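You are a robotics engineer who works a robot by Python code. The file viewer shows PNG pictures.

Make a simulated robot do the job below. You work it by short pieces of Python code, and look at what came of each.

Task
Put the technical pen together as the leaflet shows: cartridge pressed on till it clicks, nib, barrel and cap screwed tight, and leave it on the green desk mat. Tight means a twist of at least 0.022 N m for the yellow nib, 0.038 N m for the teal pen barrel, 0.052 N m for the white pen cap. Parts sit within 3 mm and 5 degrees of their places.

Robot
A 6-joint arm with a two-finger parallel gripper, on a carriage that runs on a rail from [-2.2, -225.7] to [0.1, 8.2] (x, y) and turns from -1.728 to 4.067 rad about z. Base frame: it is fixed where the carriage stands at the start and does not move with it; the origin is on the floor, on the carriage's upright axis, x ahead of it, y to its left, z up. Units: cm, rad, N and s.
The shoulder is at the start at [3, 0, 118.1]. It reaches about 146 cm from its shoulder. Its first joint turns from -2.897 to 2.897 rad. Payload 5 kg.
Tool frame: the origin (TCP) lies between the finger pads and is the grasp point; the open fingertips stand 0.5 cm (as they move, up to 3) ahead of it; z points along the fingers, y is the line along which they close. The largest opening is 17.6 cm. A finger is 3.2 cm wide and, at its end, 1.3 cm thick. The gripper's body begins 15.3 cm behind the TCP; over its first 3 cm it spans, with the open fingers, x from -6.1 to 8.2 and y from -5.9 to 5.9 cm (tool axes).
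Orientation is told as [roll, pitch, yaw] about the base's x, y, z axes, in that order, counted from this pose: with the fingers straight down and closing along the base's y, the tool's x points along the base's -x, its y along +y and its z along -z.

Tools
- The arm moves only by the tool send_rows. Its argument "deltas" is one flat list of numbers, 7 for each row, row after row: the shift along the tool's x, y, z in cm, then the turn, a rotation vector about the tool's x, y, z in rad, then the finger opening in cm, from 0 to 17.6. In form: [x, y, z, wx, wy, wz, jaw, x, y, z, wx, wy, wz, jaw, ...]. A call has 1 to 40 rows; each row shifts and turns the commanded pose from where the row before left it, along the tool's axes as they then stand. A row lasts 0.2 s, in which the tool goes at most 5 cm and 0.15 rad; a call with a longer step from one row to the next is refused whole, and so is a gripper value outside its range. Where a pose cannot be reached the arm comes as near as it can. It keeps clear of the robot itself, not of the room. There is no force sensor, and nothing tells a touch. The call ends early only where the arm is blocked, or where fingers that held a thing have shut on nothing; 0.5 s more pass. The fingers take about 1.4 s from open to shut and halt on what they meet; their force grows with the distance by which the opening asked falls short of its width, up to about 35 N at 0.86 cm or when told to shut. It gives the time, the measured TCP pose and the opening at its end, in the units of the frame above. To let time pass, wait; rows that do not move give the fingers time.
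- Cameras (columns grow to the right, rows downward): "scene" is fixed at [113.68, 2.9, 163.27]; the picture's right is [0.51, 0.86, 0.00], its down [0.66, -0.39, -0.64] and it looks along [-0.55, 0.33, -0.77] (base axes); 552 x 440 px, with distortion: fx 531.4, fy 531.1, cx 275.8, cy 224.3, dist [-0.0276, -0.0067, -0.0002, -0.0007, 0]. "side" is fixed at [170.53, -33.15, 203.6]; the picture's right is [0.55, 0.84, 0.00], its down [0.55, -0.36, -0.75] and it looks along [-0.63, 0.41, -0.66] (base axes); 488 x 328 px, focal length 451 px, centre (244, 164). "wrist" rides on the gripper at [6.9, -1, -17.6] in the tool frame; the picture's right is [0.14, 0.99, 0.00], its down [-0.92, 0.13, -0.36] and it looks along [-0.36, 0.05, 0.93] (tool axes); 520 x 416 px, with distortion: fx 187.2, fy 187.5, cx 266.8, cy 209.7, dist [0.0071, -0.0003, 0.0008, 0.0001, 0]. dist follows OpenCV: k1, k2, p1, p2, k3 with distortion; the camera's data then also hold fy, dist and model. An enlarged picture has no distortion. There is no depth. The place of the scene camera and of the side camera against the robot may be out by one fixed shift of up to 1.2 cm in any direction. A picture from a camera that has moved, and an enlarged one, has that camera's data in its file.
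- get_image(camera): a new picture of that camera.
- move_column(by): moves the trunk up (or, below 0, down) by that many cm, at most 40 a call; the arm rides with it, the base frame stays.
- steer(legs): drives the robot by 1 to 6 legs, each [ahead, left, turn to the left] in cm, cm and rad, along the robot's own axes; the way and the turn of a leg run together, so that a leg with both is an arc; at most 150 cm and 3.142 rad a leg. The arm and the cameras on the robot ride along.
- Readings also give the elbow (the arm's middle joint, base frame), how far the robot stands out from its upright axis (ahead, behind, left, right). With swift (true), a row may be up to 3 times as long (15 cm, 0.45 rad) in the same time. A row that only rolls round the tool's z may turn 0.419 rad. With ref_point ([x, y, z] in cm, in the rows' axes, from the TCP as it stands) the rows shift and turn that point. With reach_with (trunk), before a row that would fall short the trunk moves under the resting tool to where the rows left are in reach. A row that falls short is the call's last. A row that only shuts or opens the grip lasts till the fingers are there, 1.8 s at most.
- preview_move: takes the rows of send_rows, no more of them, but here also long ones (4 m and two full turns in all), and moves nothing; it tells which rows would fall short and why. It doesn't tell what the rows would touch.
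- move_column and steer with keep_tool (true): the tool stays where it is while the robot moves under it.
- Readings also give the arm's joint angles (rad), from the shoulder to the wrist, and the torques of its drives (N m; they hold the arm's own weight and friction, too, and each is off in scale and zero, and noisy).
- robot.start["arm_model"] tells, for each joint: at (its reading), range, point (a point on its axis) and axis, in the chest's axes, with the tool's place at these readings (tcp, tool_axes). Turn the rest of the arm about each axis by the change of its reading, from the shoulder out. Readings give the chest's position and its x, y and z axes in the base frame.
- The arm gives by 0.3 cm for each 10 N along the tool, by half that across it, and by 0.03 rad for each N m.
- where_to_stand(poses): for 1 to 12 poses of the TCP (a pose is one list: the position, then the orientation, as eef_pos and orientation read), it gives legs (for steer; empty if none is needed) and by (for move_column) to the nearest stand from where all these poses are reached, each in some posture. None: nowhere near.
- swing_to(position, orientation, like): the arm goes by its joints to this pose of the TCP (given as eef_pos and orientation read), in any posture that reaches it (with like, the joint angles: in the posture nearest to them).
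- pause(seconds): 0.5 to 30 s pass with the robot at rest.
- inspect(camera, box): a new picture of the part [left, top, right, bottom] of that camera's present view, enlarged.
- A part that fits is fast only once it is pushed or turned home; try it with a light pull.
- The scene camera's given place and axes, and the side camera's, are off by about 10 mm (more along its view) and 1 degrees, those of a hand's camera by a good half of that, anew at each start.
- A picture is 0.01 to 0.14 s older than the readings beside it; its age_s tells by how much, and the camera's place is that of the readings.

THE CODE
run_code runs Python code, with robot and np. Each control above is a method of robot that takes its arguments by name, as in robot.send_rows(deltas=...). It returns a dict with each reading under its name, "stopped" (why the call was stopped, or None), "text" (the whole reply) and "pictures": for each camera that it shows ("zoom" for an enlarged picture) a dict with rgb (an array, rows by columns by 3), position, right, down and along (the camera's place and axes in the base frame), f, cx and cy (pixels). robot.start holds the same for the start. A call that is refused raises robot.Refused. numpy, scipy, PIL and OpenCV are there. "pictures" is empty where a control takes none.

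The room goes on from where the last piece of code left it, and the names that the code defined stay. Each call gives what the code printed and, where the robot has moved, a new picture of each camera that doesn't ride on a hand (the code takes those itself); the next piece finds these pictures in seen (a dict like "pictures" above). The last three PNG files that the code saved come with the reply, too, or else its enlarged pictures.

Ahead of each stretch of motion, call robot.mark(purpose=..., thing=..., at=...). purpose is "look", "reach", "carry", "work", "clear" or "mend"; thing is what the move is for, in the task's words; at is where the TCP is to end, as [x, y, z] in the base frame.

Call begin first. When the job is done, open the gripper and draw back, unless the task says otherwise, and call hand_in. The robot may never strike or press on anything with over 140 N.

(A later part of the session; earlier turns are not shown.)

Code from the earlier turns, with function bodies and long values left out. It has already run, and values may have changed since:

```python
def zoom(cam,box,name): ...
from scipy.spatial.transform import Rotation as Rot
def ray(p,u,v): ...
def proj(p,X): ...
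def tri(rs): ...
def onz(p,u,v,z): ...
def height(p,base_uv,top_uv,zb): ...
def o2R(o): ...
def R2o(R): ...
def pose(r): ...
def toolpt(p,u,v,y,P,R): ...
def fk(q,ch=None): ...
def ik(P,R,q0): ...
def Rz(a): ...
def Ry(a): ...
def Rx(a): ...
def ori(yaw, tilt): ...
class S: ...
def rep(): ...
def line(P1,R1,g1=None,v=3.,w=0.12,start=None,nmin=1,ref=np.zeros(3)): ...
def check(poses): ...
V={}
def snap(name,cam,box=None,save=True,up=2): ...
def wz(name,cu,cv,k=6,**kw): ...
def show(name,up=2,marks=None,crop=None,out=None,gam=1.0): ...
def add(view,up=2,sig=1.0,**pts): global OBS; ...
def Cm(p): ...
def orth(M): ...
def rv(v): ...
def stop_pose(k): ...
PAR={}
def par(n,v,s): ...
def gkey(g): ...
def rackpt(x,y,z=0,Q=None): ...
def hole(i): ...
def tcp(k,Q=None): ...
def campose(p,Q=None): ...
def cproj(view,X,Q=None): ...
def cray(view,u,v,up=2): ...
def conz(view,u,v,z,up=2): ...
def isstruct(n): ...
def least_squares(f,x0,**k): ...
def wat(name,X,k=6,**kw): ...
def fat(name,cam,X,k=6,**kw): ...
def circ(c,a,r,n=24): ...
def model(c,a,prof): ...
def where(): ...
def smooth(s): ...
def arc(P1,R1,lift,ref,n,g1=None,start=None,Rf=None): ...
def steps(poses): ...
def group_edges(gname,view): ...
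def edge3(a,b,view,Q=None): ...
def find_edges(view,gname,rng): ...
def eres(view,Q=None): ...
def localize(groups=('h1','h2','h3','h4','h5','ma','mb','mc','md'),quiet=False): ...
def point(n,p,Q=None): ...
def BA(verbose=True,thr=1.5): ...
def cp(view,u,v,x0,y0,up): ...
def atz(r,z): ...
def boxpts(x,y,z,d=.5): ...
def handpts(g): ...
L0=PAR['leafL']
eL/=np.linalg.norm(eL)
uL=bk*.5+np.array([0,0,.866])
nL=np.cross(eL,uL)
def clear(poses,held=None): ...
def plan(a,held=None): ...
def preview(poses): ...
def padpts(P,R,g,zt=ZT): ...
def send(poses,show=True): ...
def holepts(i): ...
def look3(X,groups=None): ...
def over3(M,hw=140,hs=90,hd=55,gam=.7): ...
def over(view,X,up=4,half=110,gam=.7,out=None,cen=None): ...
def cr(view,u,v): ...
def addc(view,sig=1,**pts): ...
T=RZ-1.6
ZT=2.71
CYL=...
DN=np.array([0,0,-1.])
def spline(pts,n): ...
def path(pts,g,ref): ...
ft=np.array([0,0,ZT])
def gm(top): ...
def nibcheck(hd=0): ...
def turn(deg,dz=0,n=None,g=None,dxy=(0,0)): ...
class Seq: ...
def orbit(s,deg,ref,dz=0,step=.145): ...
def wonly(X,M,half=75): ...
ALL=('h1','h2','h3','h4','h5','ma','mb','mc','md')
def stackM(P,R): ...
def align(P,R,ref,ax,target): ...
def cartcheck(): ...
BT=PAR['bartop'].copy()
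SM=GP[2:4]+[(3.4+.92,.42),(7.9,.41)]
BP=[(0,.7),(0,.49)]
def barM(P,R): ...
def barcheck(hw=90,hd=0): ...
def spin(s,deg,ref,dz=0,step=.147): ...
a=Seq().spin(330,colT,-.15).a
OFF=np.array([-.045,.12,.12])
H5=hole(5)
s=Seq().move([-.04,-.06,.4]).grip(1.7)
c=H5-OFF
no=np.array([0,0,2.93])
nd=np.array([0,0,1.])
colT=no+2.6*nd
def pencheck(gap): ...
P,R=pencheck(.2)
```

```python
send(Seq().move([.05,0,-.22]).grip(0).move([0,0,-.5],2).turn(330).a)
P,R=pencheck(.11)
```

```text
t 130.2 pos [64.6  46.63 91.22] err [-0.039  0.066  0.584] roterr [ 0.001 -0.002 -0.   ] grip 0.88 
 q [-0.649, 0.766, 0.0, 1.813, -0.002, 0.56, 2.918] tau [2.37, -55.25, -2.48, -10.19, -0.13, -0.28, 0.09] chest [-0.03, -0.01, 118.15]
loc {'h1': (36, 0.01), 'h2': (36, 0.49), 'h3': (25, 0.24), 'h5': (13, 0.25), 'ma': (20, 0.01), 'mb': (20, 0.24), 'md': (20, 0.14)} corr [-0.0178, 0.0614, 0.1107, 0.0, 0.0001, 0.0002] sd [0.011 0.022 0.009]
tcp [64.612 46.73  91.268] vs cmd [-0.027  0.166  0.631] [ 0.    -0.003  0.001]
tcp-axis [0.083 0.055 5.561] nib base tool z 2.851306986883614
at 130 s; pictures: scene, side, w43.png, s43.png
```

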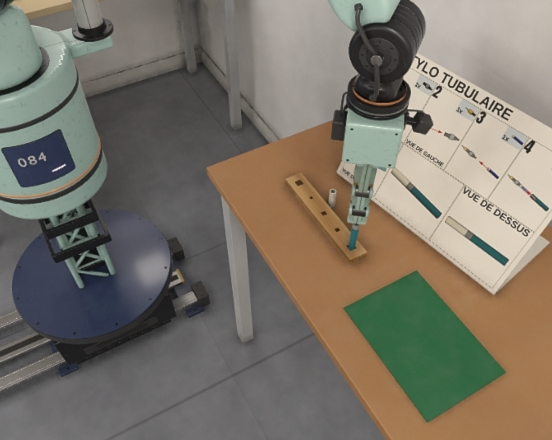

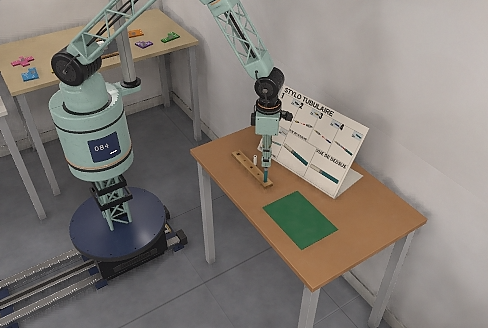

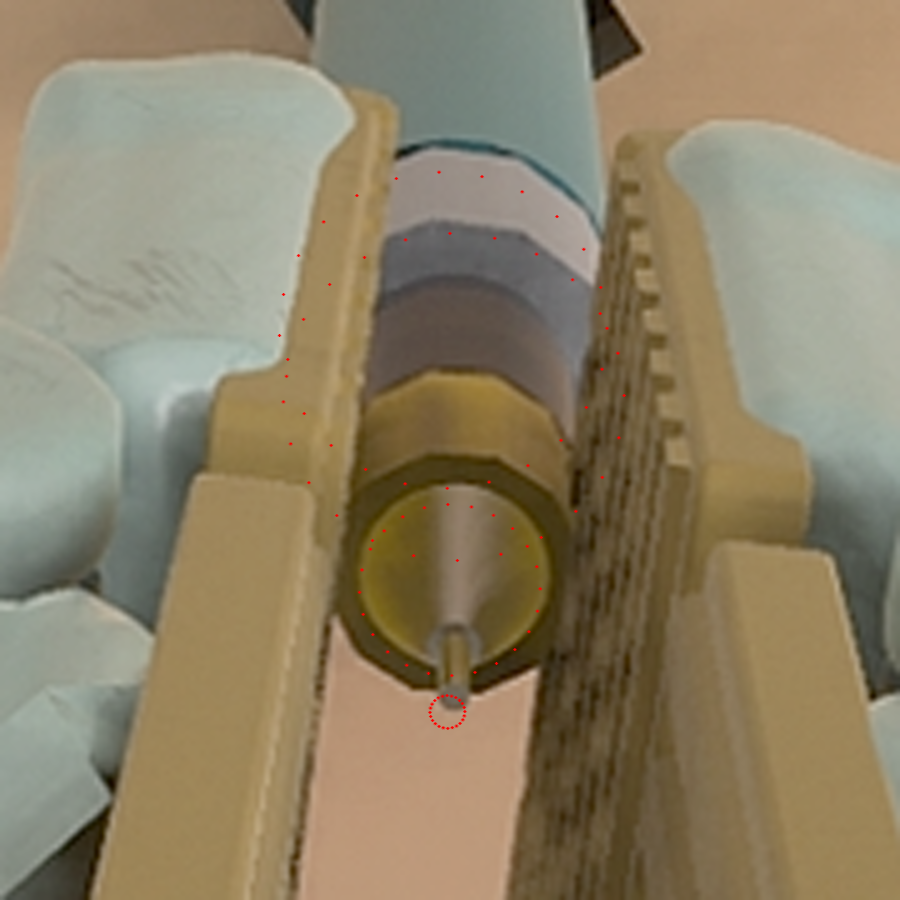

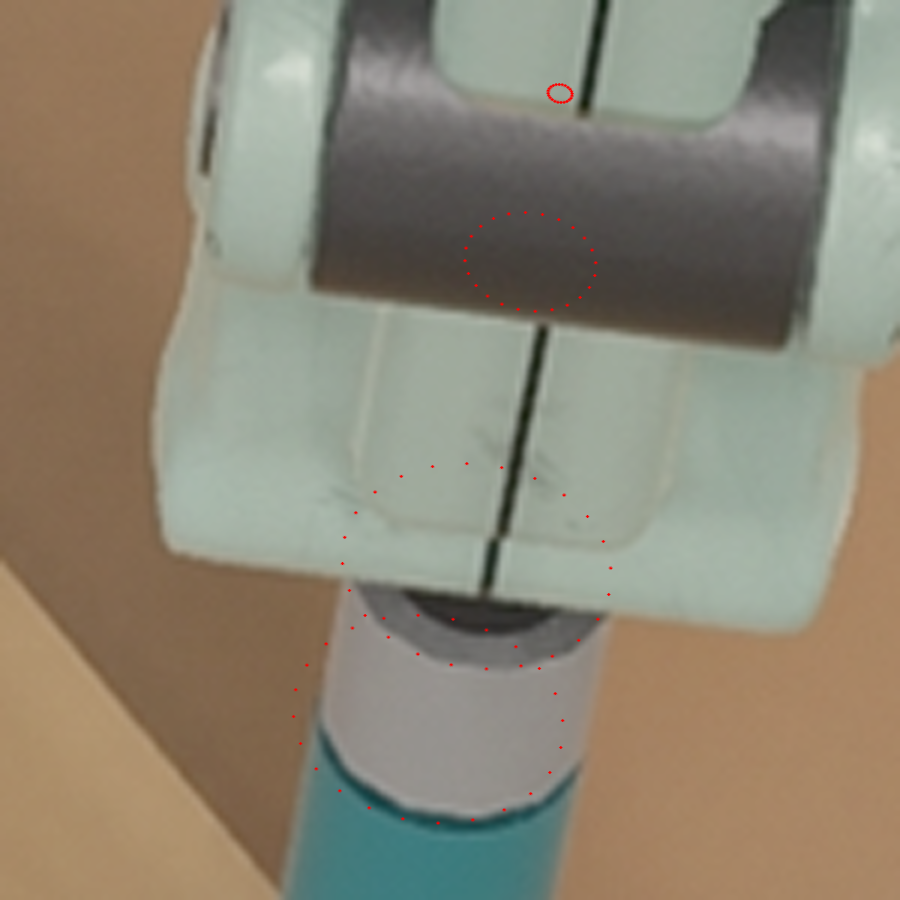

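```python
send(Seq().move([-.06,-.04,.45]).grip(1.7).turn(-330,.41).grip(0).move([0,0,-.7],2).turn(240).a)
P,R=pencheck(.04)
```

```text
t 139.4 pos [64.28 46.6  91.08] err [-0.299  0.076  0.694] roterr [ 0.004 -0.003 -0.004] grip 0.88 
 q [-0.649, 0.764, 0.0, 1.82, -0.002, 0.552, 1.353] tau [1.5, -51.36, -1.16, -10.26, -0.09, -0.02, 0.09] chest [-0.11, -0.03, 118.21]
loc {'h1': (36, 0.0), 'h2': (36, 0.5), 'h3': (36, 0.13), 'h4': (36, 0.02), 'h5': (14, 0.23), 'ma': (17, 0.01), 'mb': (20, 0.12), 'mc': (20, 0.01)} corr [0.063, 0.0238, 0.0751, -0.0, -0.0011, 0.0018] sd [0.008 0.02  0.009]
tcp [64.409 46.615 91.212] vs cmd [-0.17   0.091  0.826] [ 0.003 -0.006 -0.003]
tcp-axis [-0.119 -0.06   5.506] nib base tool z 2.865533258550286
at 139 s; pictures: scene, side, w44.png, s44.png
```

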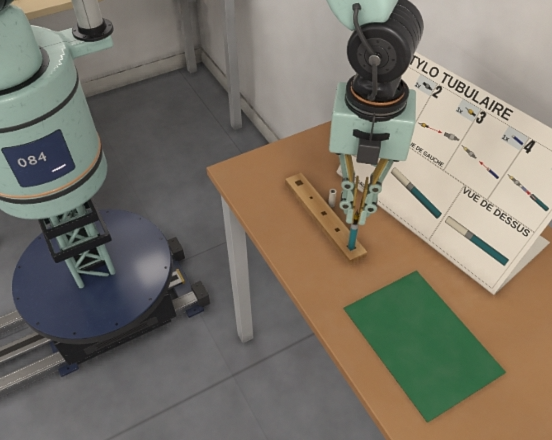

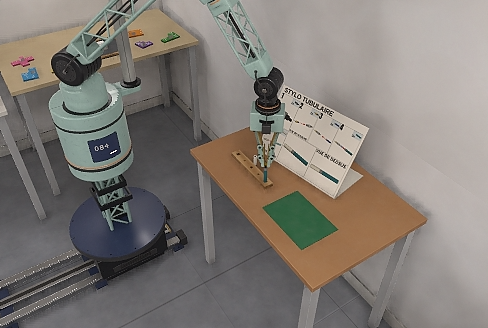

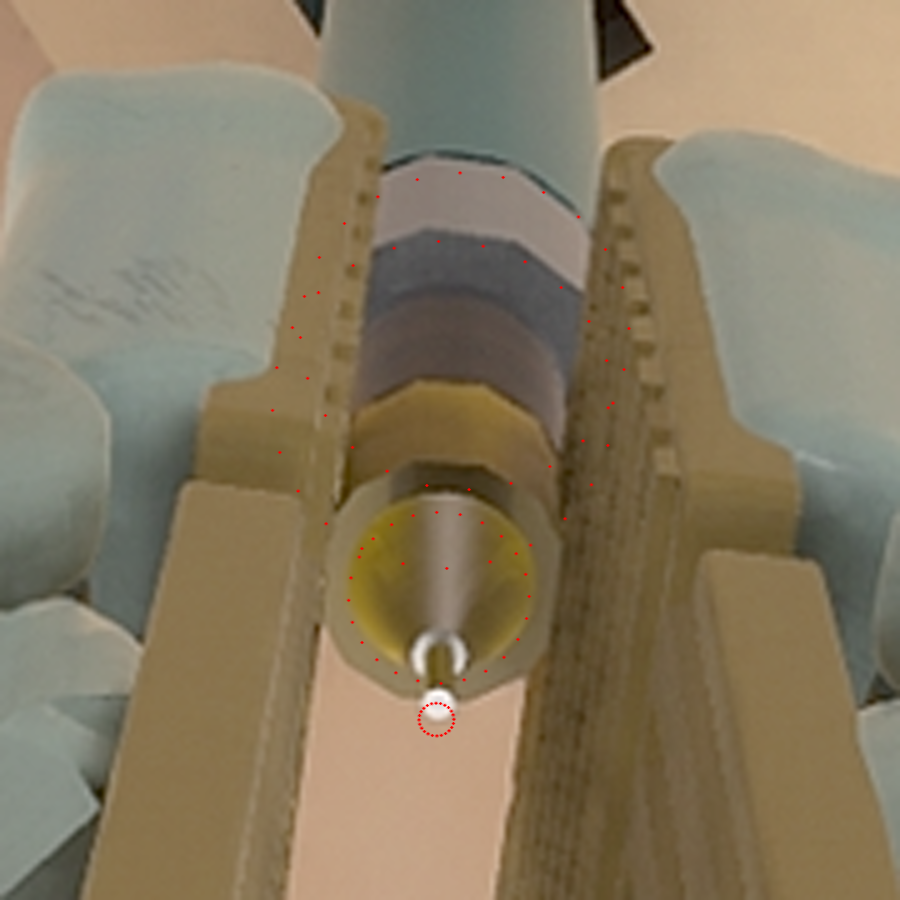

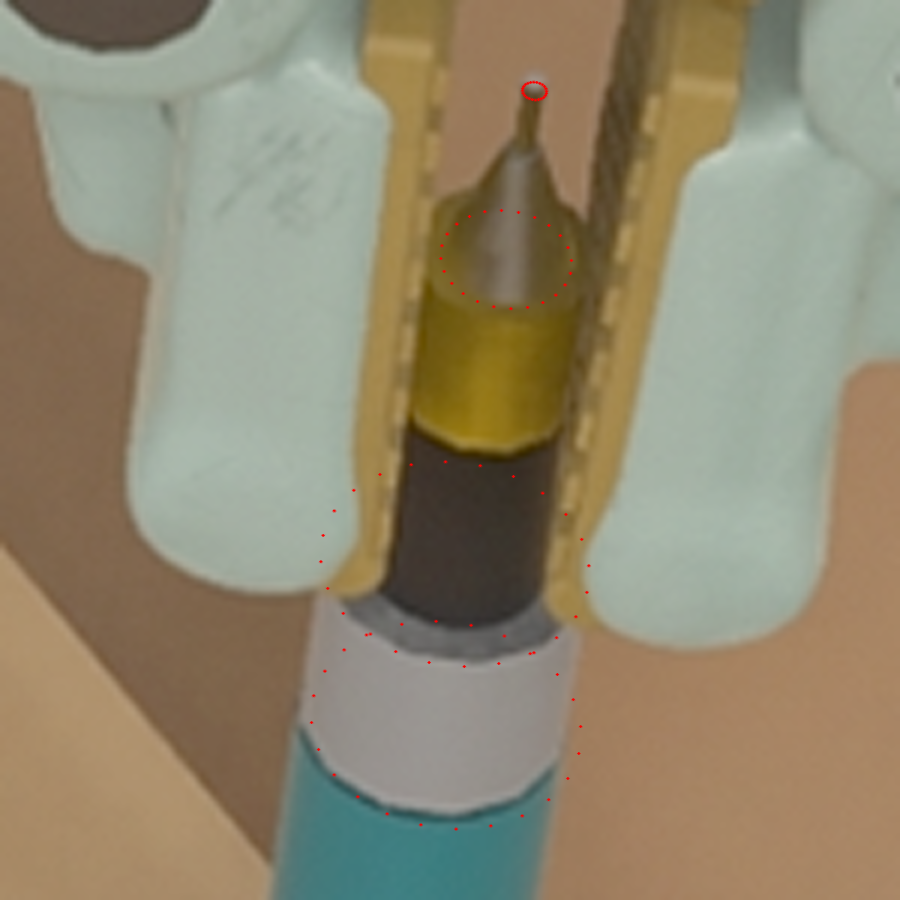

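```python
send(Seq().move([.05,.02,0]).turn(90).move([0,0,.62]).grip(1.7).turn(-330,.41).grip(0).move([0,0,-.85],3).turn(60,.22).a)
P,R=pencheck(.0)
```

```text
t 148.4 pos [64.54 46.53 91.16] err [-0.089 -0.014  1.004] roterr [0.002 0.001 0.003] grip 0.88 
 q [-0.646, 0.766, 0.0, 1.813, 0.005, 0.56, -1.803] tau [1.98, -48.76, -3.08, -9.13, -0.08, -0.15, -0.06] chest [-0.1, -0.03, 118.21]
loc {'h5': (12, 0.23), 'ma': (19, 0.23), 'mb': (20, 0.13)} corr [0.0267, 0.0902, 0.0408, -0.0003, -0.0, 0.0009] sd [0.027 0.025 0.04 ]
tcp [64.634 46.594 91.236] vs cmd [0.005 0.051 1.079] [ 0.004 -0.     0.003]
tcp-axis [ 0.105 -0.081  5.529] nib base tool z 2.9290638263726407
at 148 s; pictures: scene, side, w45.png, s45.png
```

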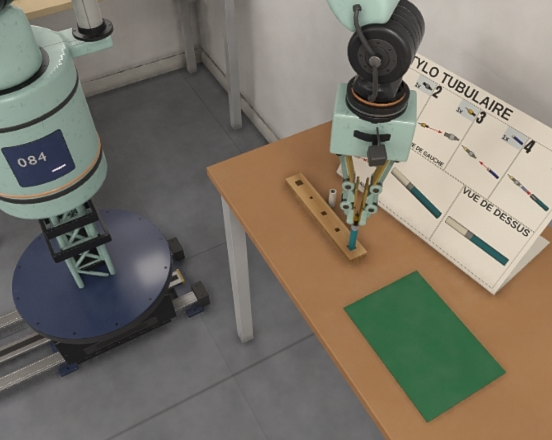

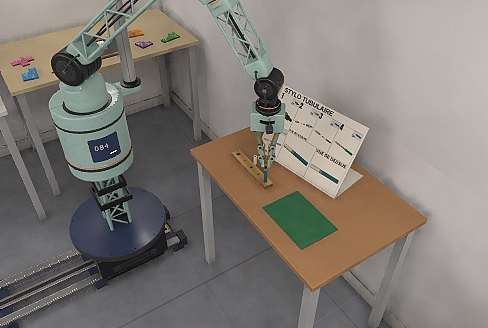

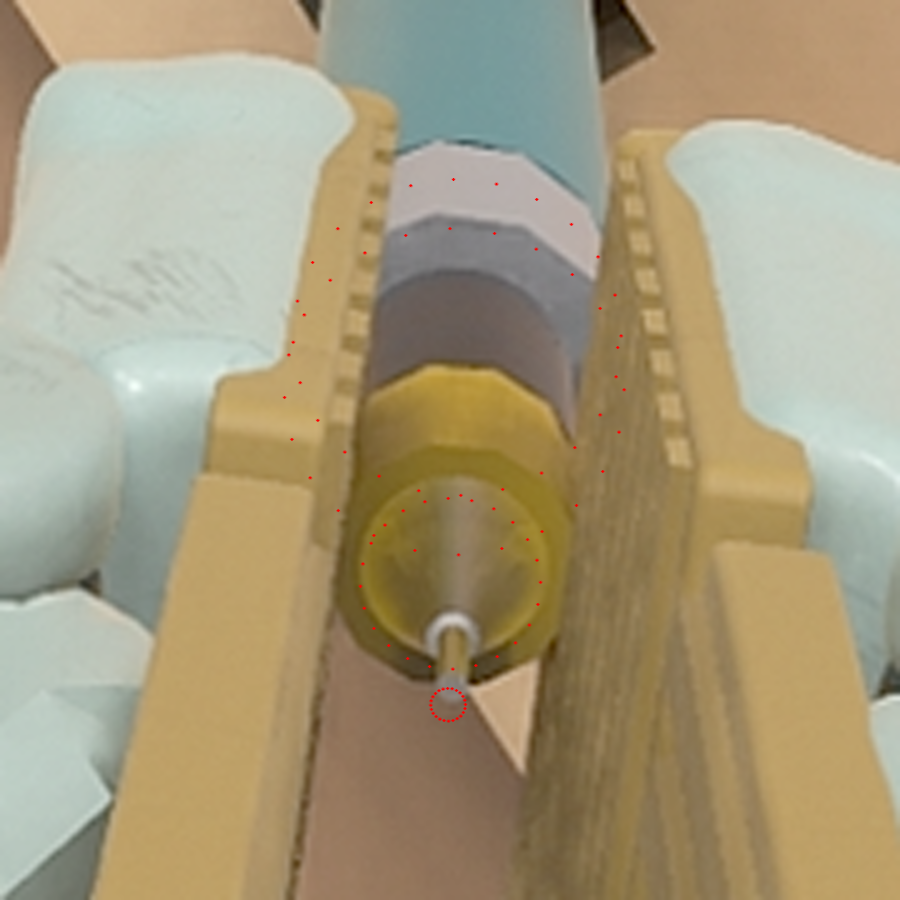

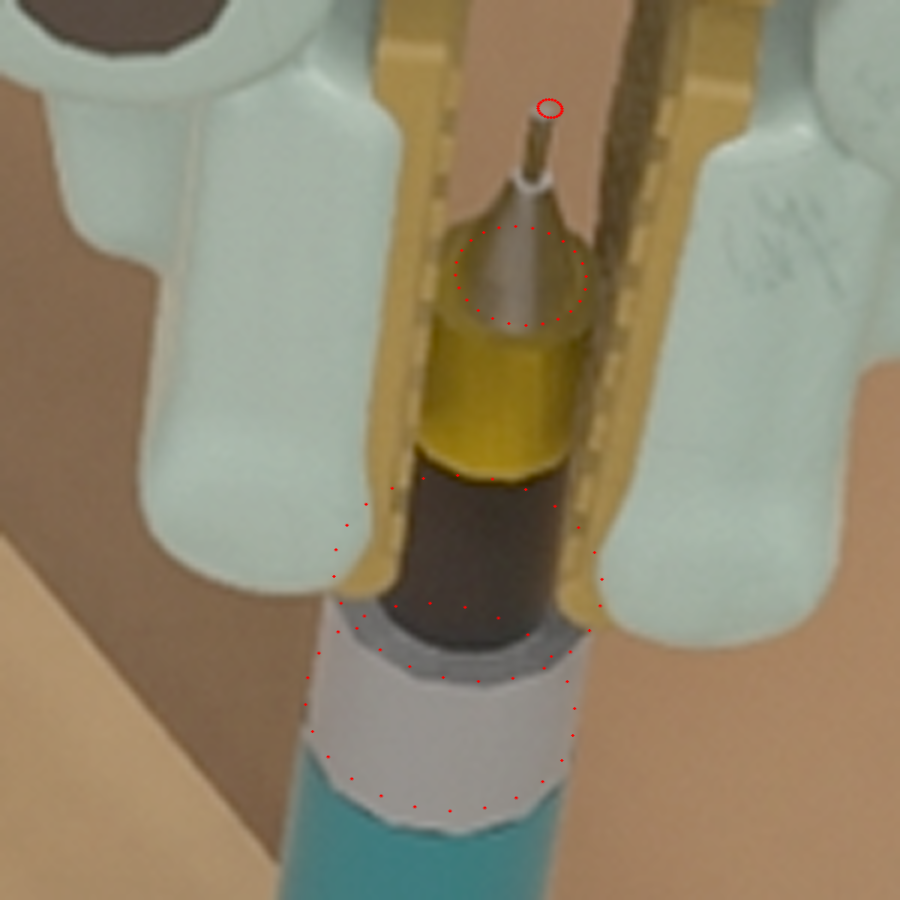

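```python
send(Seq().move([-.08,.06,0]).turn(80,.15).a)
P,R=pencheck(.0)
```

```text
t 151.2 pos [64.47 46.53 91.18] err [-0.079 -0.074  1.024] roterr [ 0.003 -0.002  0.002] grip 0.88 
 q [-0.648, 0.764, 0.0, 1.817, 0.003, 0.555, -0.403] tau [3.34, -48.05, -2.93, -8.79, -0.06, 0.18, 0.13] chest [-0.12, -0.04, 118.21]
loc {'h1': (36, 0.04), 'h2': (36, 0.48), 'h3': (36, 0.25), 'h4': (36, 0.02), 'h5': (16, 0.24), 'ma': (20, 0.01), 'mc': (20, 0.11), 'md': (20, 0.01)} corr [0.0072, 0.0914, 0.1776, 0.0001, 0.0012, 0.0012] sd [0.008 0.017 0.008]
tcp [64.506 46.686 91.228] vs cmd [-0.043  0.082  1.072] [ 0.005 -0.002  0.002]
tcp-axis [-0.022  0.011  5.522] nib base tool z 2.921598177573429
at 151 s; pictures: scene, side, w46.png, s46.png
```

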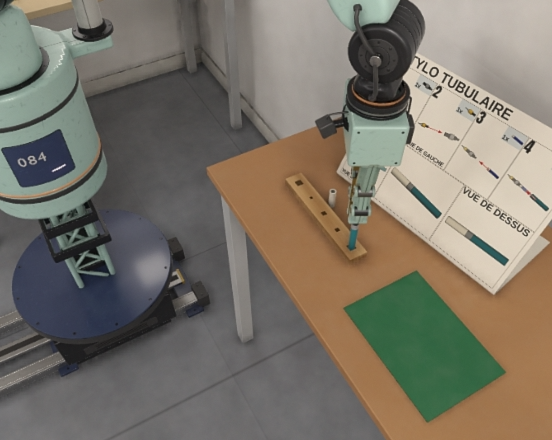

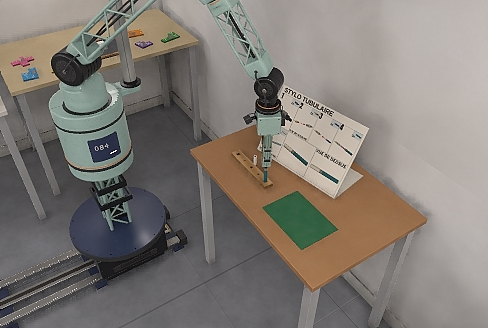

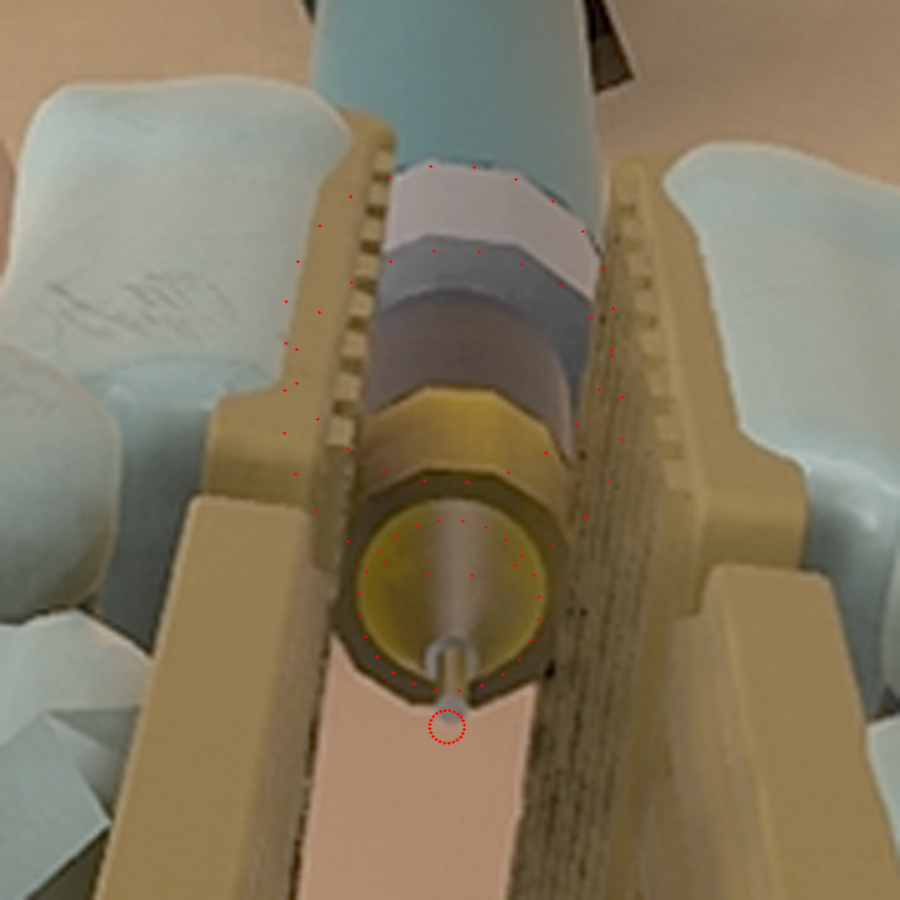

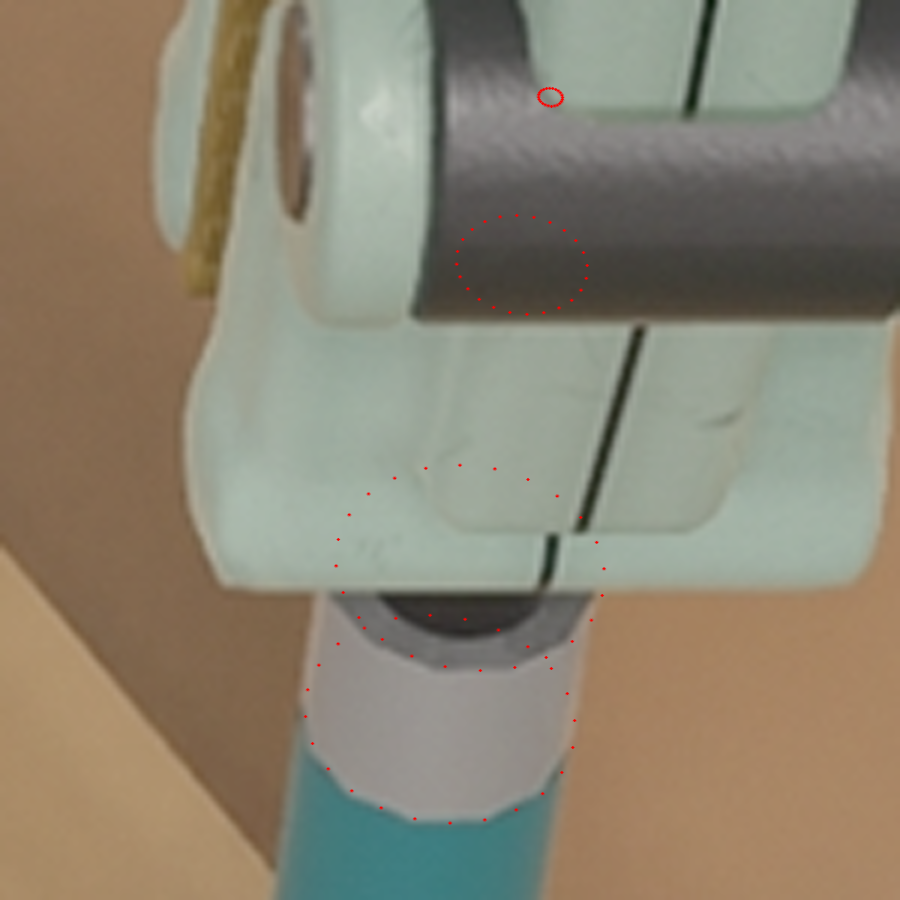

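```python
send(Seq().turn(100,.2).a)
P,R=pencheck(.0)
```

```text
t 153.3 pos [64.46 46.49 91.18] err [-0.089 -0.114  1.024] roterr [ 0.004 -0.005  0.006] grip 0.88 
 q [-0.649, 0.764, 0.0, 1.819, 0.002, 0.555, 1.34] tau [1.57, -49.21, -1.83, -8.52, -0.05, -0.12, 0.32] chest [-0.08, -0.03, 118.21]
loc {'h1': (36, 0.01), 'h2': (36, 0.51), 'h3': (36, 0.03), 'h4': (36, 0.03), 'h5': (15, 0.03), 'ma': (18, 0.06), 'mb': (20, 0.12), 'mc': (20, 0.12), 'md': (4, 0.13)} corr [-0.0016, 0.1772, -0.0228, 0.0002, 0.0014, 0.0026] sd [0.008 0.021 0.009]
tcp [64.475 46.659 91.224] vs cmd [-0.074  0.055  1.068] [ 0.003 -0.003  0.006]
tcp-axis [-0.053 -0.017  5.518] nib base tool z 2.9176911224352438
at 153 s; pictures: scene, side, w47.png, s47.png
```

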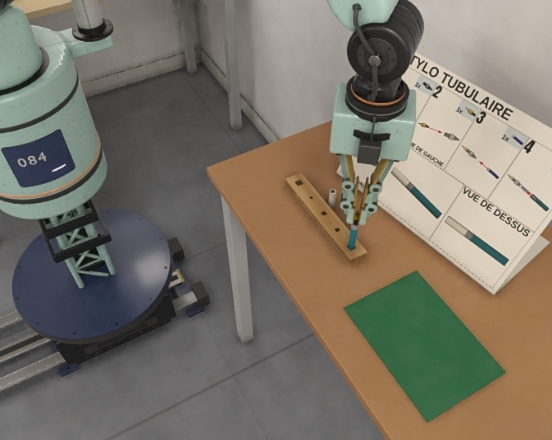

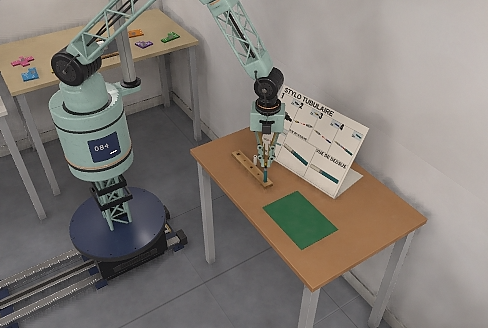

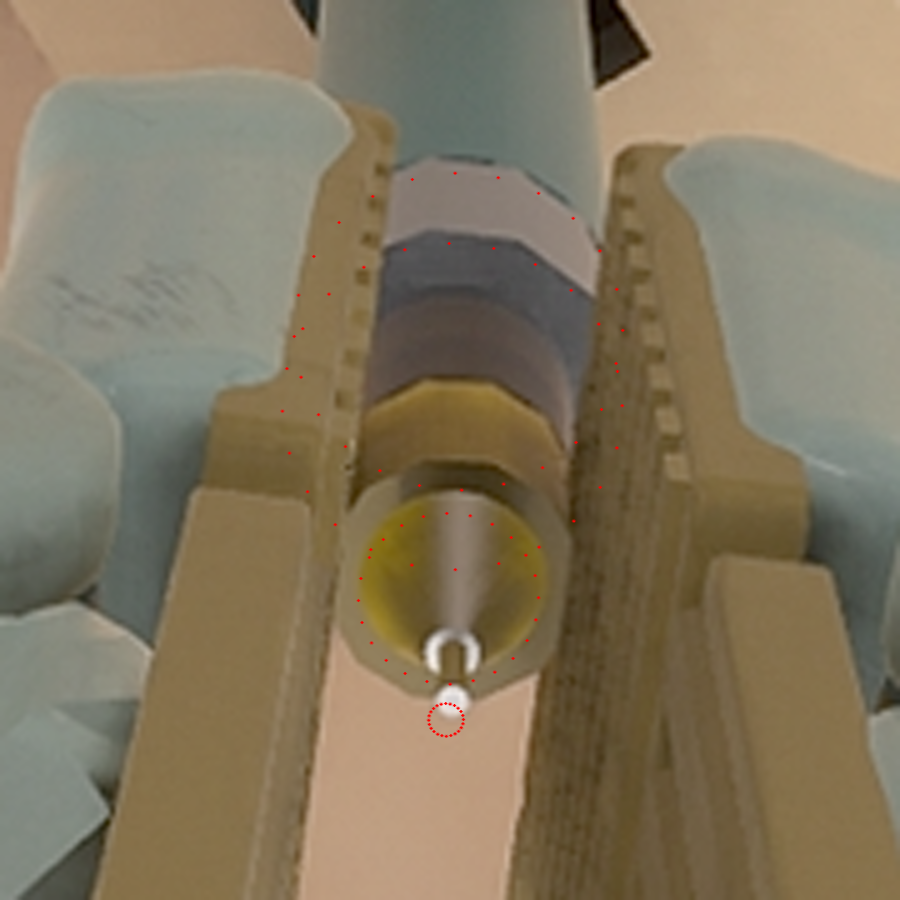

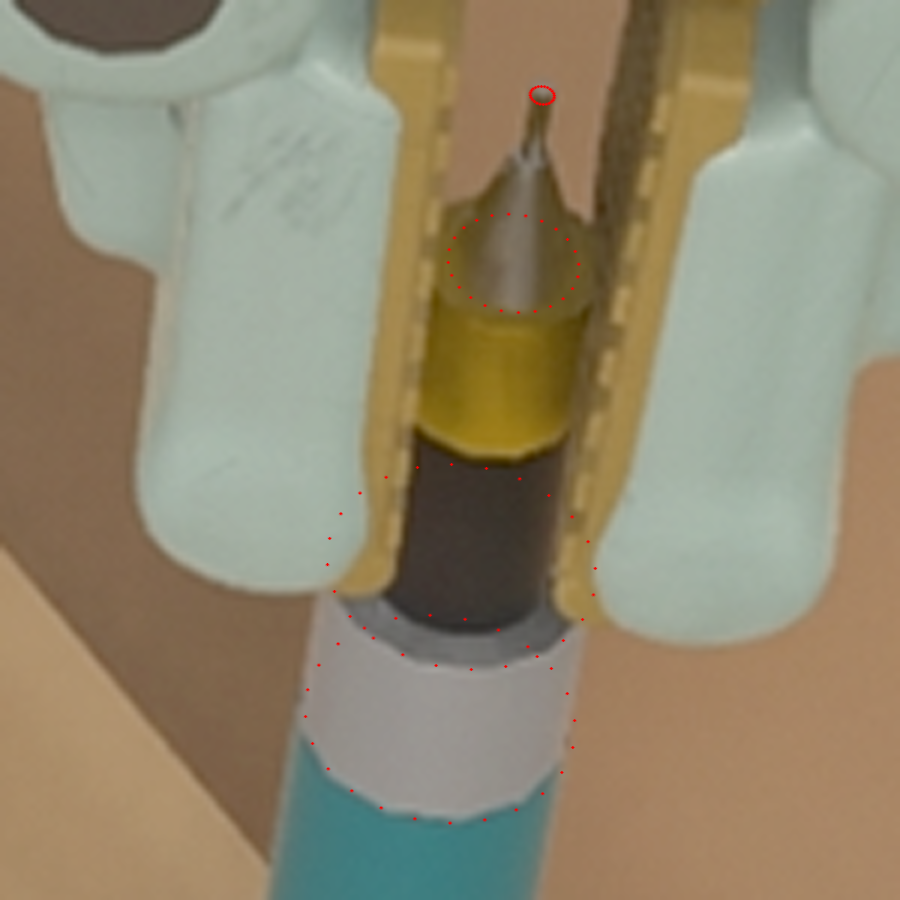

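```python
e1=fat('edge1','scene',np.array([60,31.5,T]),3)
def tool_tri(obs):
    rs=[]
    for v,u,w in obs:
        o,d=cray(v,u,w);P_,R_=tcp(V[v]['stop']);rs.append((R_.T@(o-P_),R_.T@d))
    return tri(rs)
def tool_y(v,u,w,y):
    o,d=cray(v,u,w);P_,R_=tcp(V[v]['stop']);o,d=R_.T@(o-P_),R_.T@d;return o+d*(y-o[1])/d[1]
print('small box front outer +y corner',tool_tri([('s1f',268,400),('d1f',345,272),('fs0',95,843)]))
print('small box rear outer +y corner',tool_tri([('s1f',235,275),('d1f',333,203),('fs0',10,752)]))
print('body front corners',tool_y('d2',252,400,5.9),tool_y('d2',167,620,5.9),tool_y('d2',68,430,5.9))
print('cam housing',tool_y('d2',120,178,.6),tool_y('d2',92,246,.9),tool_y('d2',76,160,.6),tool_y('s8',190,125,.6),tool_y('s8',125,240,.9))
for u,v in[(0,366),(347,885)]: print('edge',conz('smat',u,v,T))
X=np.array([[x,31.3,T] for x in range(40,80,2)]);show('edge1',2,cproj('edge1',X))
fat('handd','side',S.P+[0,0,22],3)
```

```text
small box front outer +y corner (array([ -4.51,  -0.4 , -13.61]), [1.14, 0.63, 1.72])
small box rear outer +y corner (array([ -4.404,  -0.48 , -16.902]), [1.1, 0.76, 1.77])
body front corners [  4.079   5.9   -16.292] [ -3.731   5.9   -16.02 ] [  3.916   5.9   -23.668]
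cam housing [  8.544   0.6   -19.094] [  6.458   0.9   -19.513] [  9.313   0.6   -21.229] [  8.897   0.6   -19.819] [  6.723   0.9   -19.965]
edge [76.196 31.77  77.999]
edge [96.222 31.404 77.999]
at 153 s; pictures: edge1.png, handd.png
```

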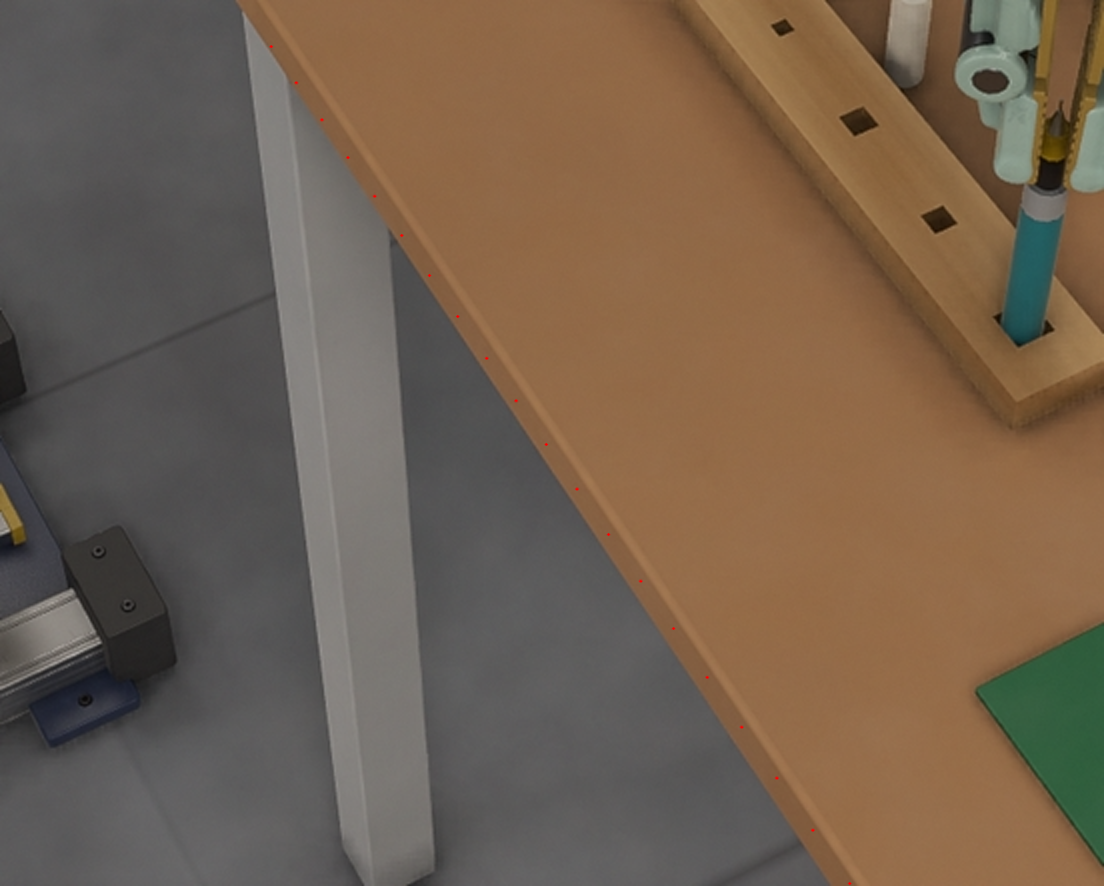

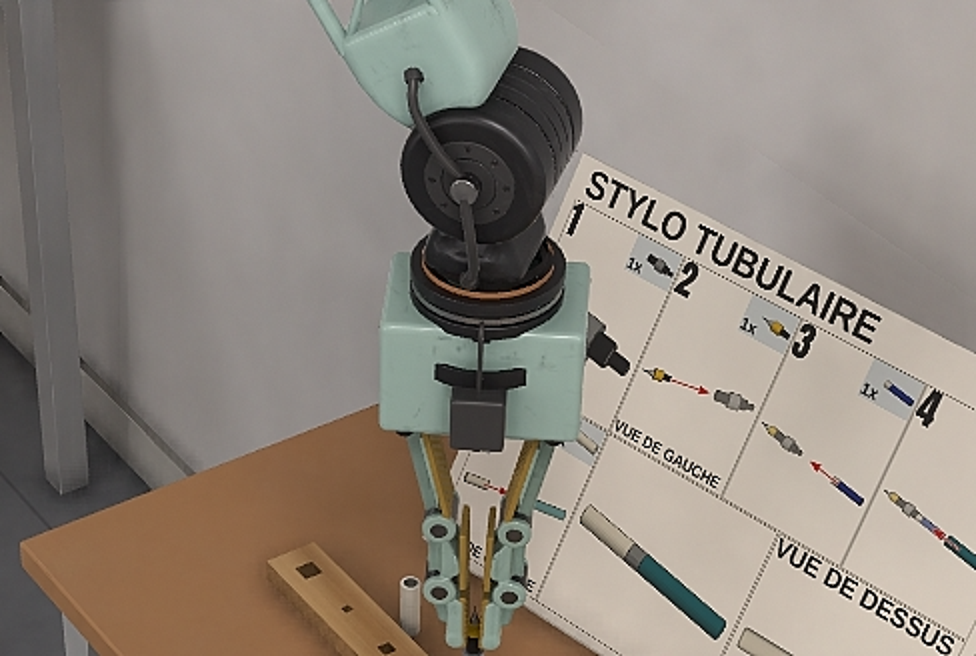

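```python
def tool_x(v,u,w,x):
    o,d=cray(v,u,w);P_,R_=tcp(V[v]['stop']);o,d=R_.T@(o-P_),R_.T@d;return o+d*(x-o[0])/d[0]
for q_ in[(450,405),(504,405),(450,448),(504,449)]: print(tool_x('handd',*q_,-6.1))
print(tool_tri([('s1f',268,400),('d1f',345,272),('handd',503,449),('fs0',268,770)]))
print('body',tool_x('handd',379,430,-3.9),tool_x('handd',578,440,-3.9))
print([conz('edge1',u,v,T) for u,v in[(400,222),(590,488),(720,680)]])
def handpts(g):
    g=max(g,.9);zt=2.75 if g<2 else 2.95;o=[]
    for s in(1,-1):
        for y,z in[((g/2,g/2+1.35),(zt-3.1,zt)),((g/2,g/2+3.05),(zt-5.7,zt-3.1)),((g/2,g/2+3.4),(zt-10.5,zt-5.7)),((g/2,5.5),(-15.3,zt-10.5))]:
            o.append(boxpts((-1.6,1.6) if z[1]==zt else (-1.8,1.8),y,z)*[1,s,1])
    o+=[boxpts((-4.1,4.1),(-5.9,5.9),(-24,-15.3),.8),boxpts((-5.5,5.5),(-5.9,5.9),(-39,-24),1.5),boxpts((-6.2,-4),(-1.7,1.7),(-20,-15.3),.5),boxpts((4,8.3),(-3,1.5),(-23,-17),.5),boxpts((4,9.6),(-3,1.5),(-23,-18.3),.5)]
    return np.concatenate(o)
def clear(poses,held=None):
    m={}
    for P,R,g in poses:
        X=handpts(g)
        if held is not None: X=np.concatenate([X,held])
        X=P+X@R.T;d={}
        for n,(c,r,zt) in CYL.items(): d[n]=np.hypot(np.maximum(np.linalg.norm(X[:,:2]-c[:2],axis=1)-r,0),np.maximum(X[:,2]-zt,0)).min()
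        d['rack']=np.linalg.norm(np.maximum(np.abs(X-(hole(3)-[0,0,.8]))-[12.5,2.1,.8],0),axis=1).min()
        d['table']=np.hypot(np.maximum(31.7-X[:,1],0),np.maximum(X[:,2]-T,0)).min()
        Y=(X-L0)@np.stack([eL,uL,nL],1);d['leaf']=np.linalg.norm(np.maximum(np.abs(Y-[20.2,14,-.3])-[21.2,15.2,.3],0),axis=1).min()
        for k in d: m[k]=min(m.get(k,99),round(float(d[k]),2))
    print('clear',m)
KT=PAR['captop'].copy();KL=KT[2]-T;print('cap length',KL)
COLZ=BT[2]+1.2
CYL=dict(pen=(BT,.7,COLZ),nib=(BT,.47,COLZ+3.7))
for th in(8,10,11,12,14):
  for hz in(3.15,3.6):
    Rk=ori(-90,90-th);Pk=np.array([KT[0],KT[1],T+hz])-Rk@np.array([0,0,ZT-1.1])
    ko=Rk.T@(KT-Pk);ka=Rk.T@DN
    print(th,hz,'pick',ik(Pk,Rk,[-.3,1.1,0,2,1.6,1.3,0]),end=' ');clear([(Pk,Rk,2.6)])
    Rp=Ry(180)@Rk
    for up in(.3,1.0):
        Pp=np.array([BT[0],BT[1],COLZ+up])-Rp@ko
        print('     place',up,ik(Pp,Rp,[-.3,1.1,0,2,1.6,1.3,-3]),end=' ');clear([(Pp,Rp,1.4)])
```

```text
[ -6.1    -1.643 -19.607]
[ -6.1     1.446 -19.846]
[ -6.1    -1.567 -16.526]
[ -6.1     1.564 -16.703]
(array([ -6.059,   1.484, -16.647]), [0.05, 0.06, 0.03, 0.03])
body [ -3.9    -5.92  -15.846] [ -3.9     5.789 -16.04 ]
[array([49.45 , 31.522, 77.999]), array([62.172, 31.678, 77.999]), array([70.276, 31.589, 77.999])]
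cap length 4.413597533908643
8 3.15 pick [-0.308  1.292  0.     2.201  1.907  1.543 -0.334] clear {'pen': 6.79, 'nib': 7.02, 'rack': 0.01, 'table': 0.0, 'leaf': 5.84}
     place 0.3 [-0.195  1.305 -0.     1.957  1.748  1.733 -3.262] clear {'pen': 0.02, 'nib': 0.23, 'rack': 6.71, 'table': 2.3, 'leaf': 14.17}
     place 1.0 [-0.195  1.294  0.     1.965  1.748  1.732 -3.259] clear {'pen': 0.62, 'nib': 0.23, 'rack': 7.4, 'table': 2.33, 'leaf': 14.52}
8 3.6 pick [-0.308  1.284  0.     2.206  1.907  1.543 -0.332] clear {'pen': 6.79, 'nib': 7.02, 'rack': 0.46, 'table': 0.0, 'leaf': 5.96}
     place 0.3 [-0.195  1.312 -0.     1.952  1.748  1.733 -3.263] clear {'pen': 0.02, 'nib': 0.23, 'rack': 6.26, 'table': 2.3, 'leaf': 13.95}
     place 1.0 [-0.195  1.301 -0.     1.96   1.748  1.733 -3.261] clear {'pen': 0.17, 'nib': 0.23, 'rack': 6.96, 'table': 2.3, 'leaf': 14.3}
10 3.15 pick [-0.311  1.271 -0.     2.214  1.921  1.509 -0.327] clear {'pen': 6.78, 'nib': 7.01, 'rack': 0.08, 'table': 0.0, 'leaf': 5.89}
     place 0.3 [-0.198  1.324  0.     1.942  1.746  1.769 -3.266] clear {'pen': 0.01, 'nib': 0.23, 'rack': 6.59, 'table': 1.91, 'leaf': 14.16}
     place 1.0 [-0.198  1.313  0.     1.951  1.746  1.768 -3.264] clear {'pen': 0.58, 'nib': 0.23, 'rack': 7.28, 'table': 1.91, 'leaf': 14.51}
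10 3.6 pick [-0.311  1.264 -0.     2.219  1.921  1.508 -0.325] clear {'pen': 6.78, 'nib': 7.01, 'rack': 0.53, 'table': 0.43, 'leaf': 6.01}
     place 0.3 [-0.198  1.331  0.     1.937  1.745  1.769 -3.268] clear {'pen': 0.01, 'nib': 0.23, 'rack': 6.15, 'table': 1.91, 'leaf': 13.93}
     place 1.0 [-0.198  1.32  -0.     1.945  1.746  1.768 -3.265] clear {'pen': 0.17, 'nib': 0.23, 'rack': 6.84, 'table': 1.91, 'leaf': 14.28}
11 3.15 pick [-0.313  1.261  0.     2.22   1.928  1.492 -0.323] clear {'pen': 6.78, 'nib': 7.01, 'rack': 0.12, 'table': 0.29, 'leaf': 5.92}
     place 0.3 [-0.2    1.334 -0.     1.935  1.745  1.786 -3.269] clear {'pen': 0.01, 'nib': 0.23, 'rack': 6.53, 'table': 1.71, 'leaf': 14.15}
     place 1.0 [-0.2    1.323  0.     1.943  1.746  1.786 -3.266] clear {'pen': 0.56, 'nib': 0.23, 'rack': 7.22, 'table': 1.71, 'leaf': 14.5}
11 3.6 pick [-0.313  1.254  0.     2.225  1.928  1.491 -0.321] clear {'pen': 6.78, 'nib': 7.01, 'rack': 0.57, 'table': 0.74, 'leaf': 6.03}
     place 0.3 [-0.2    1.341 -0.     1.929  1.745  1.787 -3.27 ] clear {'pen': 0.01, 'nib': 0.23, 'rack': 6.09, 'table': 1.71, 'leaf': 13.92}
     place 1.0 [-0.2    1.33  -0.     1.938  1.745  1.786 -3.268] clear {'pen': 0.16, 'nib': 0.23, 'rack': 6.77, 'table': 1.71, 'leaf': 14.27}
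12 3.15 pick [-0.315  1.251  0.     2.226  1.935  1.474 -0.319] clear {'pen': 6.78, 'nib': 7.01, 'rack': 0.16, 'table': 0.6, 'leaf': 5.95}
     place 0.3 [-0.202  1.343 -0.     1.927  1.744  1.804 -3.271] clear {'pen': 0.0, 'nib': 0.23, 'rack': 6.47, 'table': 1.5, 'leaf': 14.14}
     place 1.0 [-0.202  1.332  0.     1.935  1.745  1.804 -3.268] clear {'pen': 0.55, 'nib': 0.23, 'rack': 7.15, 'table': 1.5, 'leaf': 14.49}
12 3.6 pick [-0.315  1.243  0.     2.23   1.935  1.473 -0.317] clear {'pen': 6.78, 'nib': 7.01, 'rack': 0.61, 'table': 1.05, 'leaf': 6.06}
     place 0.3 [-0.202  1.35   0.     1.921  1.744  1.804 -3.272] clear {'pen': 0.0, 'nib': 0.23, 'rack': 6.02, 'table': 1.5, 'leaf': 13.92}
     place 1.0 [-0.202  1.339  0.     1.93   1.744  1.804 -3.27 ] clear {'pen': 0.16, 'nib': 0.23, 'rack': 6.71, 'table': 1.5, 'leaf': 14.27}
14 3.15 pick [-0.32   1.231  0.     2.237  1.95   1.439 -0.311] clear {'pen': 6.77, 'nib': 7.0, 'rack': 0.23, 'table': 1.23, 'leaf': 6.0}
     place 0.3 [-0.206  1.361 -0.     1.911  1.743  1.84  -3.274] clear {'pen': 0.0, 'nib': 0.23, 'rack': 6.32, 'table': 1.07, 'leaf': 14.13}
     place 1.0 [-0.206  1.35  -0.     1.92   1.744  1.839 -3.272] clear {'pen': 0.51, 'nib': 0.23, 'rack': 7.01, 'table': 1.07, 'leaf': 14.48}
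14 3.6 pick [-0.32   1.223  0.     2.241  1.95   1.438 -0.308] clear {'pen': 6.77, 'nib': 7.0, 'rack': 0.66, 'table': 1.68, 'leaf': 6.11}
     place 0.3 [-0.206  1.368  0.     1.905  1.743  1.84  -3.276] clear {'pen': 0.0, 'nib': 0.23, 'rack': 5.89, 'table': 1.07, 'leaf': 13.9}
     place 1.0 [-0.206  1.357  0.     1.914  1.743  1.84  -3.274] clear {'pen': 0.16, 'nib': 0.23, 'rack': 6.57, 'table': 1.07, 'leaf': 14.25}
at 153 s; pictures: none, as the robot has not moved
```

```python
th=12;Rk=ori(90,-(90-th));Pk=np.array([KT[0],KT[1],T+3.3])-Rk@np.array([0,0,ZT-1.1])
qk=ik(Pk,Rk,[-.3,1.2,0,2.2,1.9,1.5,2.8]);print(qk);clear([(Pk,Rk,2.6)])
ko=Rk.T@(KT-Pk);ka=Rk.T@DN;Rp=Ry(180)@Rk;Pp=np.array([BT[0],BT[1],COLZ+.6])-Rp@ko
print(ik(Pp,Rp,[-.3,1.2,0,2.2,1.9,1.5,0]));clear([(Pp,Rp,1.4)])
from scipy.interpolate import PchipInterpolator
from scipy.spatial.transform import Slerp
def jorient(R0_,R1,q0,q1,step=.145,shape=None):
    "orientations along a joint-space blend, evenly spaced"
    ss=np.linspace(0,1,200);Rs=[]
    E0=Rot.from_matrix(R0_@fk(q0)[1].T).as_rotvec();E1=Rot.from_matrix(R1@fk(q1)[1].T).as_rotvec()
    for s_ in ss:
        u=s_ if shape is None else np.array(shape(s_))
        Rs.append(rv(E0*(1-s_)+E1*s_)@orth(fk(q0+(q1-q0)*u)[1]))
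    Rs=Rot.from_matrix(np.array(Rs));L=np.r_[0,np.cumsum((Rs[:-1].inv()*Rs[1:]).magnitude())]
    n=int(np.ceil(L[-1]/step));out=list(Slerp(L,Rs)(np.minimum(np.arange(1,n+1)*L[-1]/n,L[-1])).as_matrix());out[-1]=R1;return out
def follow(Rs,pts,ref,g):
    f=PchipInterpolator([p[0] for p in pts],np.array([p[1] for p in pts]));n=len(Rs)
    return [(f((i+1)/n)-R@ref,R,g) for i,R in enumerate(Rs)]
s=Seq().move([0.03,0,.85]).grip(2.6).move([0,0,2.7]);a0=list(s.a)
pre=Pk-2.6*Rk[:,2]+[0,0,.2]
Rs=jorient(s.R,Rk,np.array(S.last['joint angles']),qk);A=s.P+s.R@ft;B=pre+Rk@ft
a=follow(Rs,[(0,A),(.3,A+[-5.5,-.3,.3]),(.7,B+[.8,-2.2,4.0]),(1,B)],ft,2.6)
plan(a0+a);clear(a);print(len(a))
```

```text
[-0.316  1.248 -0.     2.227  1.935  1.474  2.823]
clear {'pen': 6.78, 'nib': 7.01, 'rack': 0.31, 'table': 1.22, 'leaf': 5.98}
[-0.202  1.341 -0.     1.928  1.744  1.804 -0.129]
clear {'pen': 0.06, 'nib': 0.23, 'rack': 6.61, 'table': 1.08, 'leaf': 14.22}
max step 2.7 0.142
n 30 qmin [-0.649  0.736 -0.     1.576 -0.     0.561  1.347] qmax [-0.232  1.239  0.     2.249  1.893  1.463  2.806] end [-0.268  1.239 -0.     2.249  1.893  1.463  2.806]
clear {'pen': 1.29, 'nib': 0.0, 'rack': 0.6, 'table': 2.2, 'leaf': 8.59}
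clear {'pen': 3.07, 'nib': 0.0, 'rack': 0.6, 'table': 2.2, 'leaf': 8.59}
27
at 153 s; pictures: none, as the robot has not moved
```

```python
s=Seq().move([0.03,0,.85]).grip(2.6).move([0,0,3.6],2);a0=list(s.a)
A=s.P+s.R@ft
a=follow(Rs,[(0,A),(.25,A+[-5.5,-.6,.5]),(.7,B+[.8,-2.2,4.0]),(1,B)],ft,2.6)
CYL['cap']=(KT,.7,KT[2]);plan(a0+a);clear(a)
robot.mark(purpose='clear',thing='technical pen',at=s.P.tolist());send(a0,False)
robot.mark(purpose='reach',thing='white pen cap',at=Pk.tolist());send(a)
k=len(S.log);wat('w%d'%k,KT,save=False);fat('s%d'%k,'scene',KT+[0,-3,0],save=False);fat('d%d'%k,'side',KT+[0,-3,0],save=False)
P,R=where()
def knuck(P,R,g,zt): 
    kk=PAR['knuck'];return P+np.array([[sx*kk[0],sy*(g/2+kk[1]),zt-kk[2]] for sx in(1,-1) for sy in(1,-1)])@R.T
KP=[(0,.7),(0,.51),(KL,.7)]
M=np.concatenate([model(KT,DN,KP),padpts(P,R,2.6,2.83),knuck(P,R,2.6,2.83)])
over3(M,hw=200,hs=200,hd=110)
```

```text
max step 1.8 0.142
n 31 qmin [-0.649  0.725 -0.     1.6   -0.     0.561  1.347] qmax [-0.233  1.239  0.     2.249  1.893  1.463  2.806] end [-0.268  1.239  0.     2.249  1.893  1.463  2.806]
clear {'pen': 1.29, 'nib': 0.0, 'cap': 1.02, 'rack': 0.6, 'table': 2.2, 'leaf': 8.59}
clear {'pen': 3.86, 'nib': 0.82, 'cap': 1.02, 'rack': 0.6, 'table': 2.2, 'leaf': 8.59}
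t 160.8 pos [52.25 46.09 82.77] err [-0.11   0.014  0.396] roterr [-0.001  0.003 -0.005] grip 2.62 
 q [-0.269, 1.234, 0.0, 2.257, 1.899, 1.464, 2.806] tau [1.59, -59.45, -2.19, 2.98, -1.36, 3.12, 0.1] chest [0.05, -0.01, 118.12]
tcp [52.326 46.246 82.799] vs cmd [-0.034  0.171  0.425] [-0.     0.004 -0.006]
at 161 s; pictures: scene, side, w49.png, s49.png, d49.png
```

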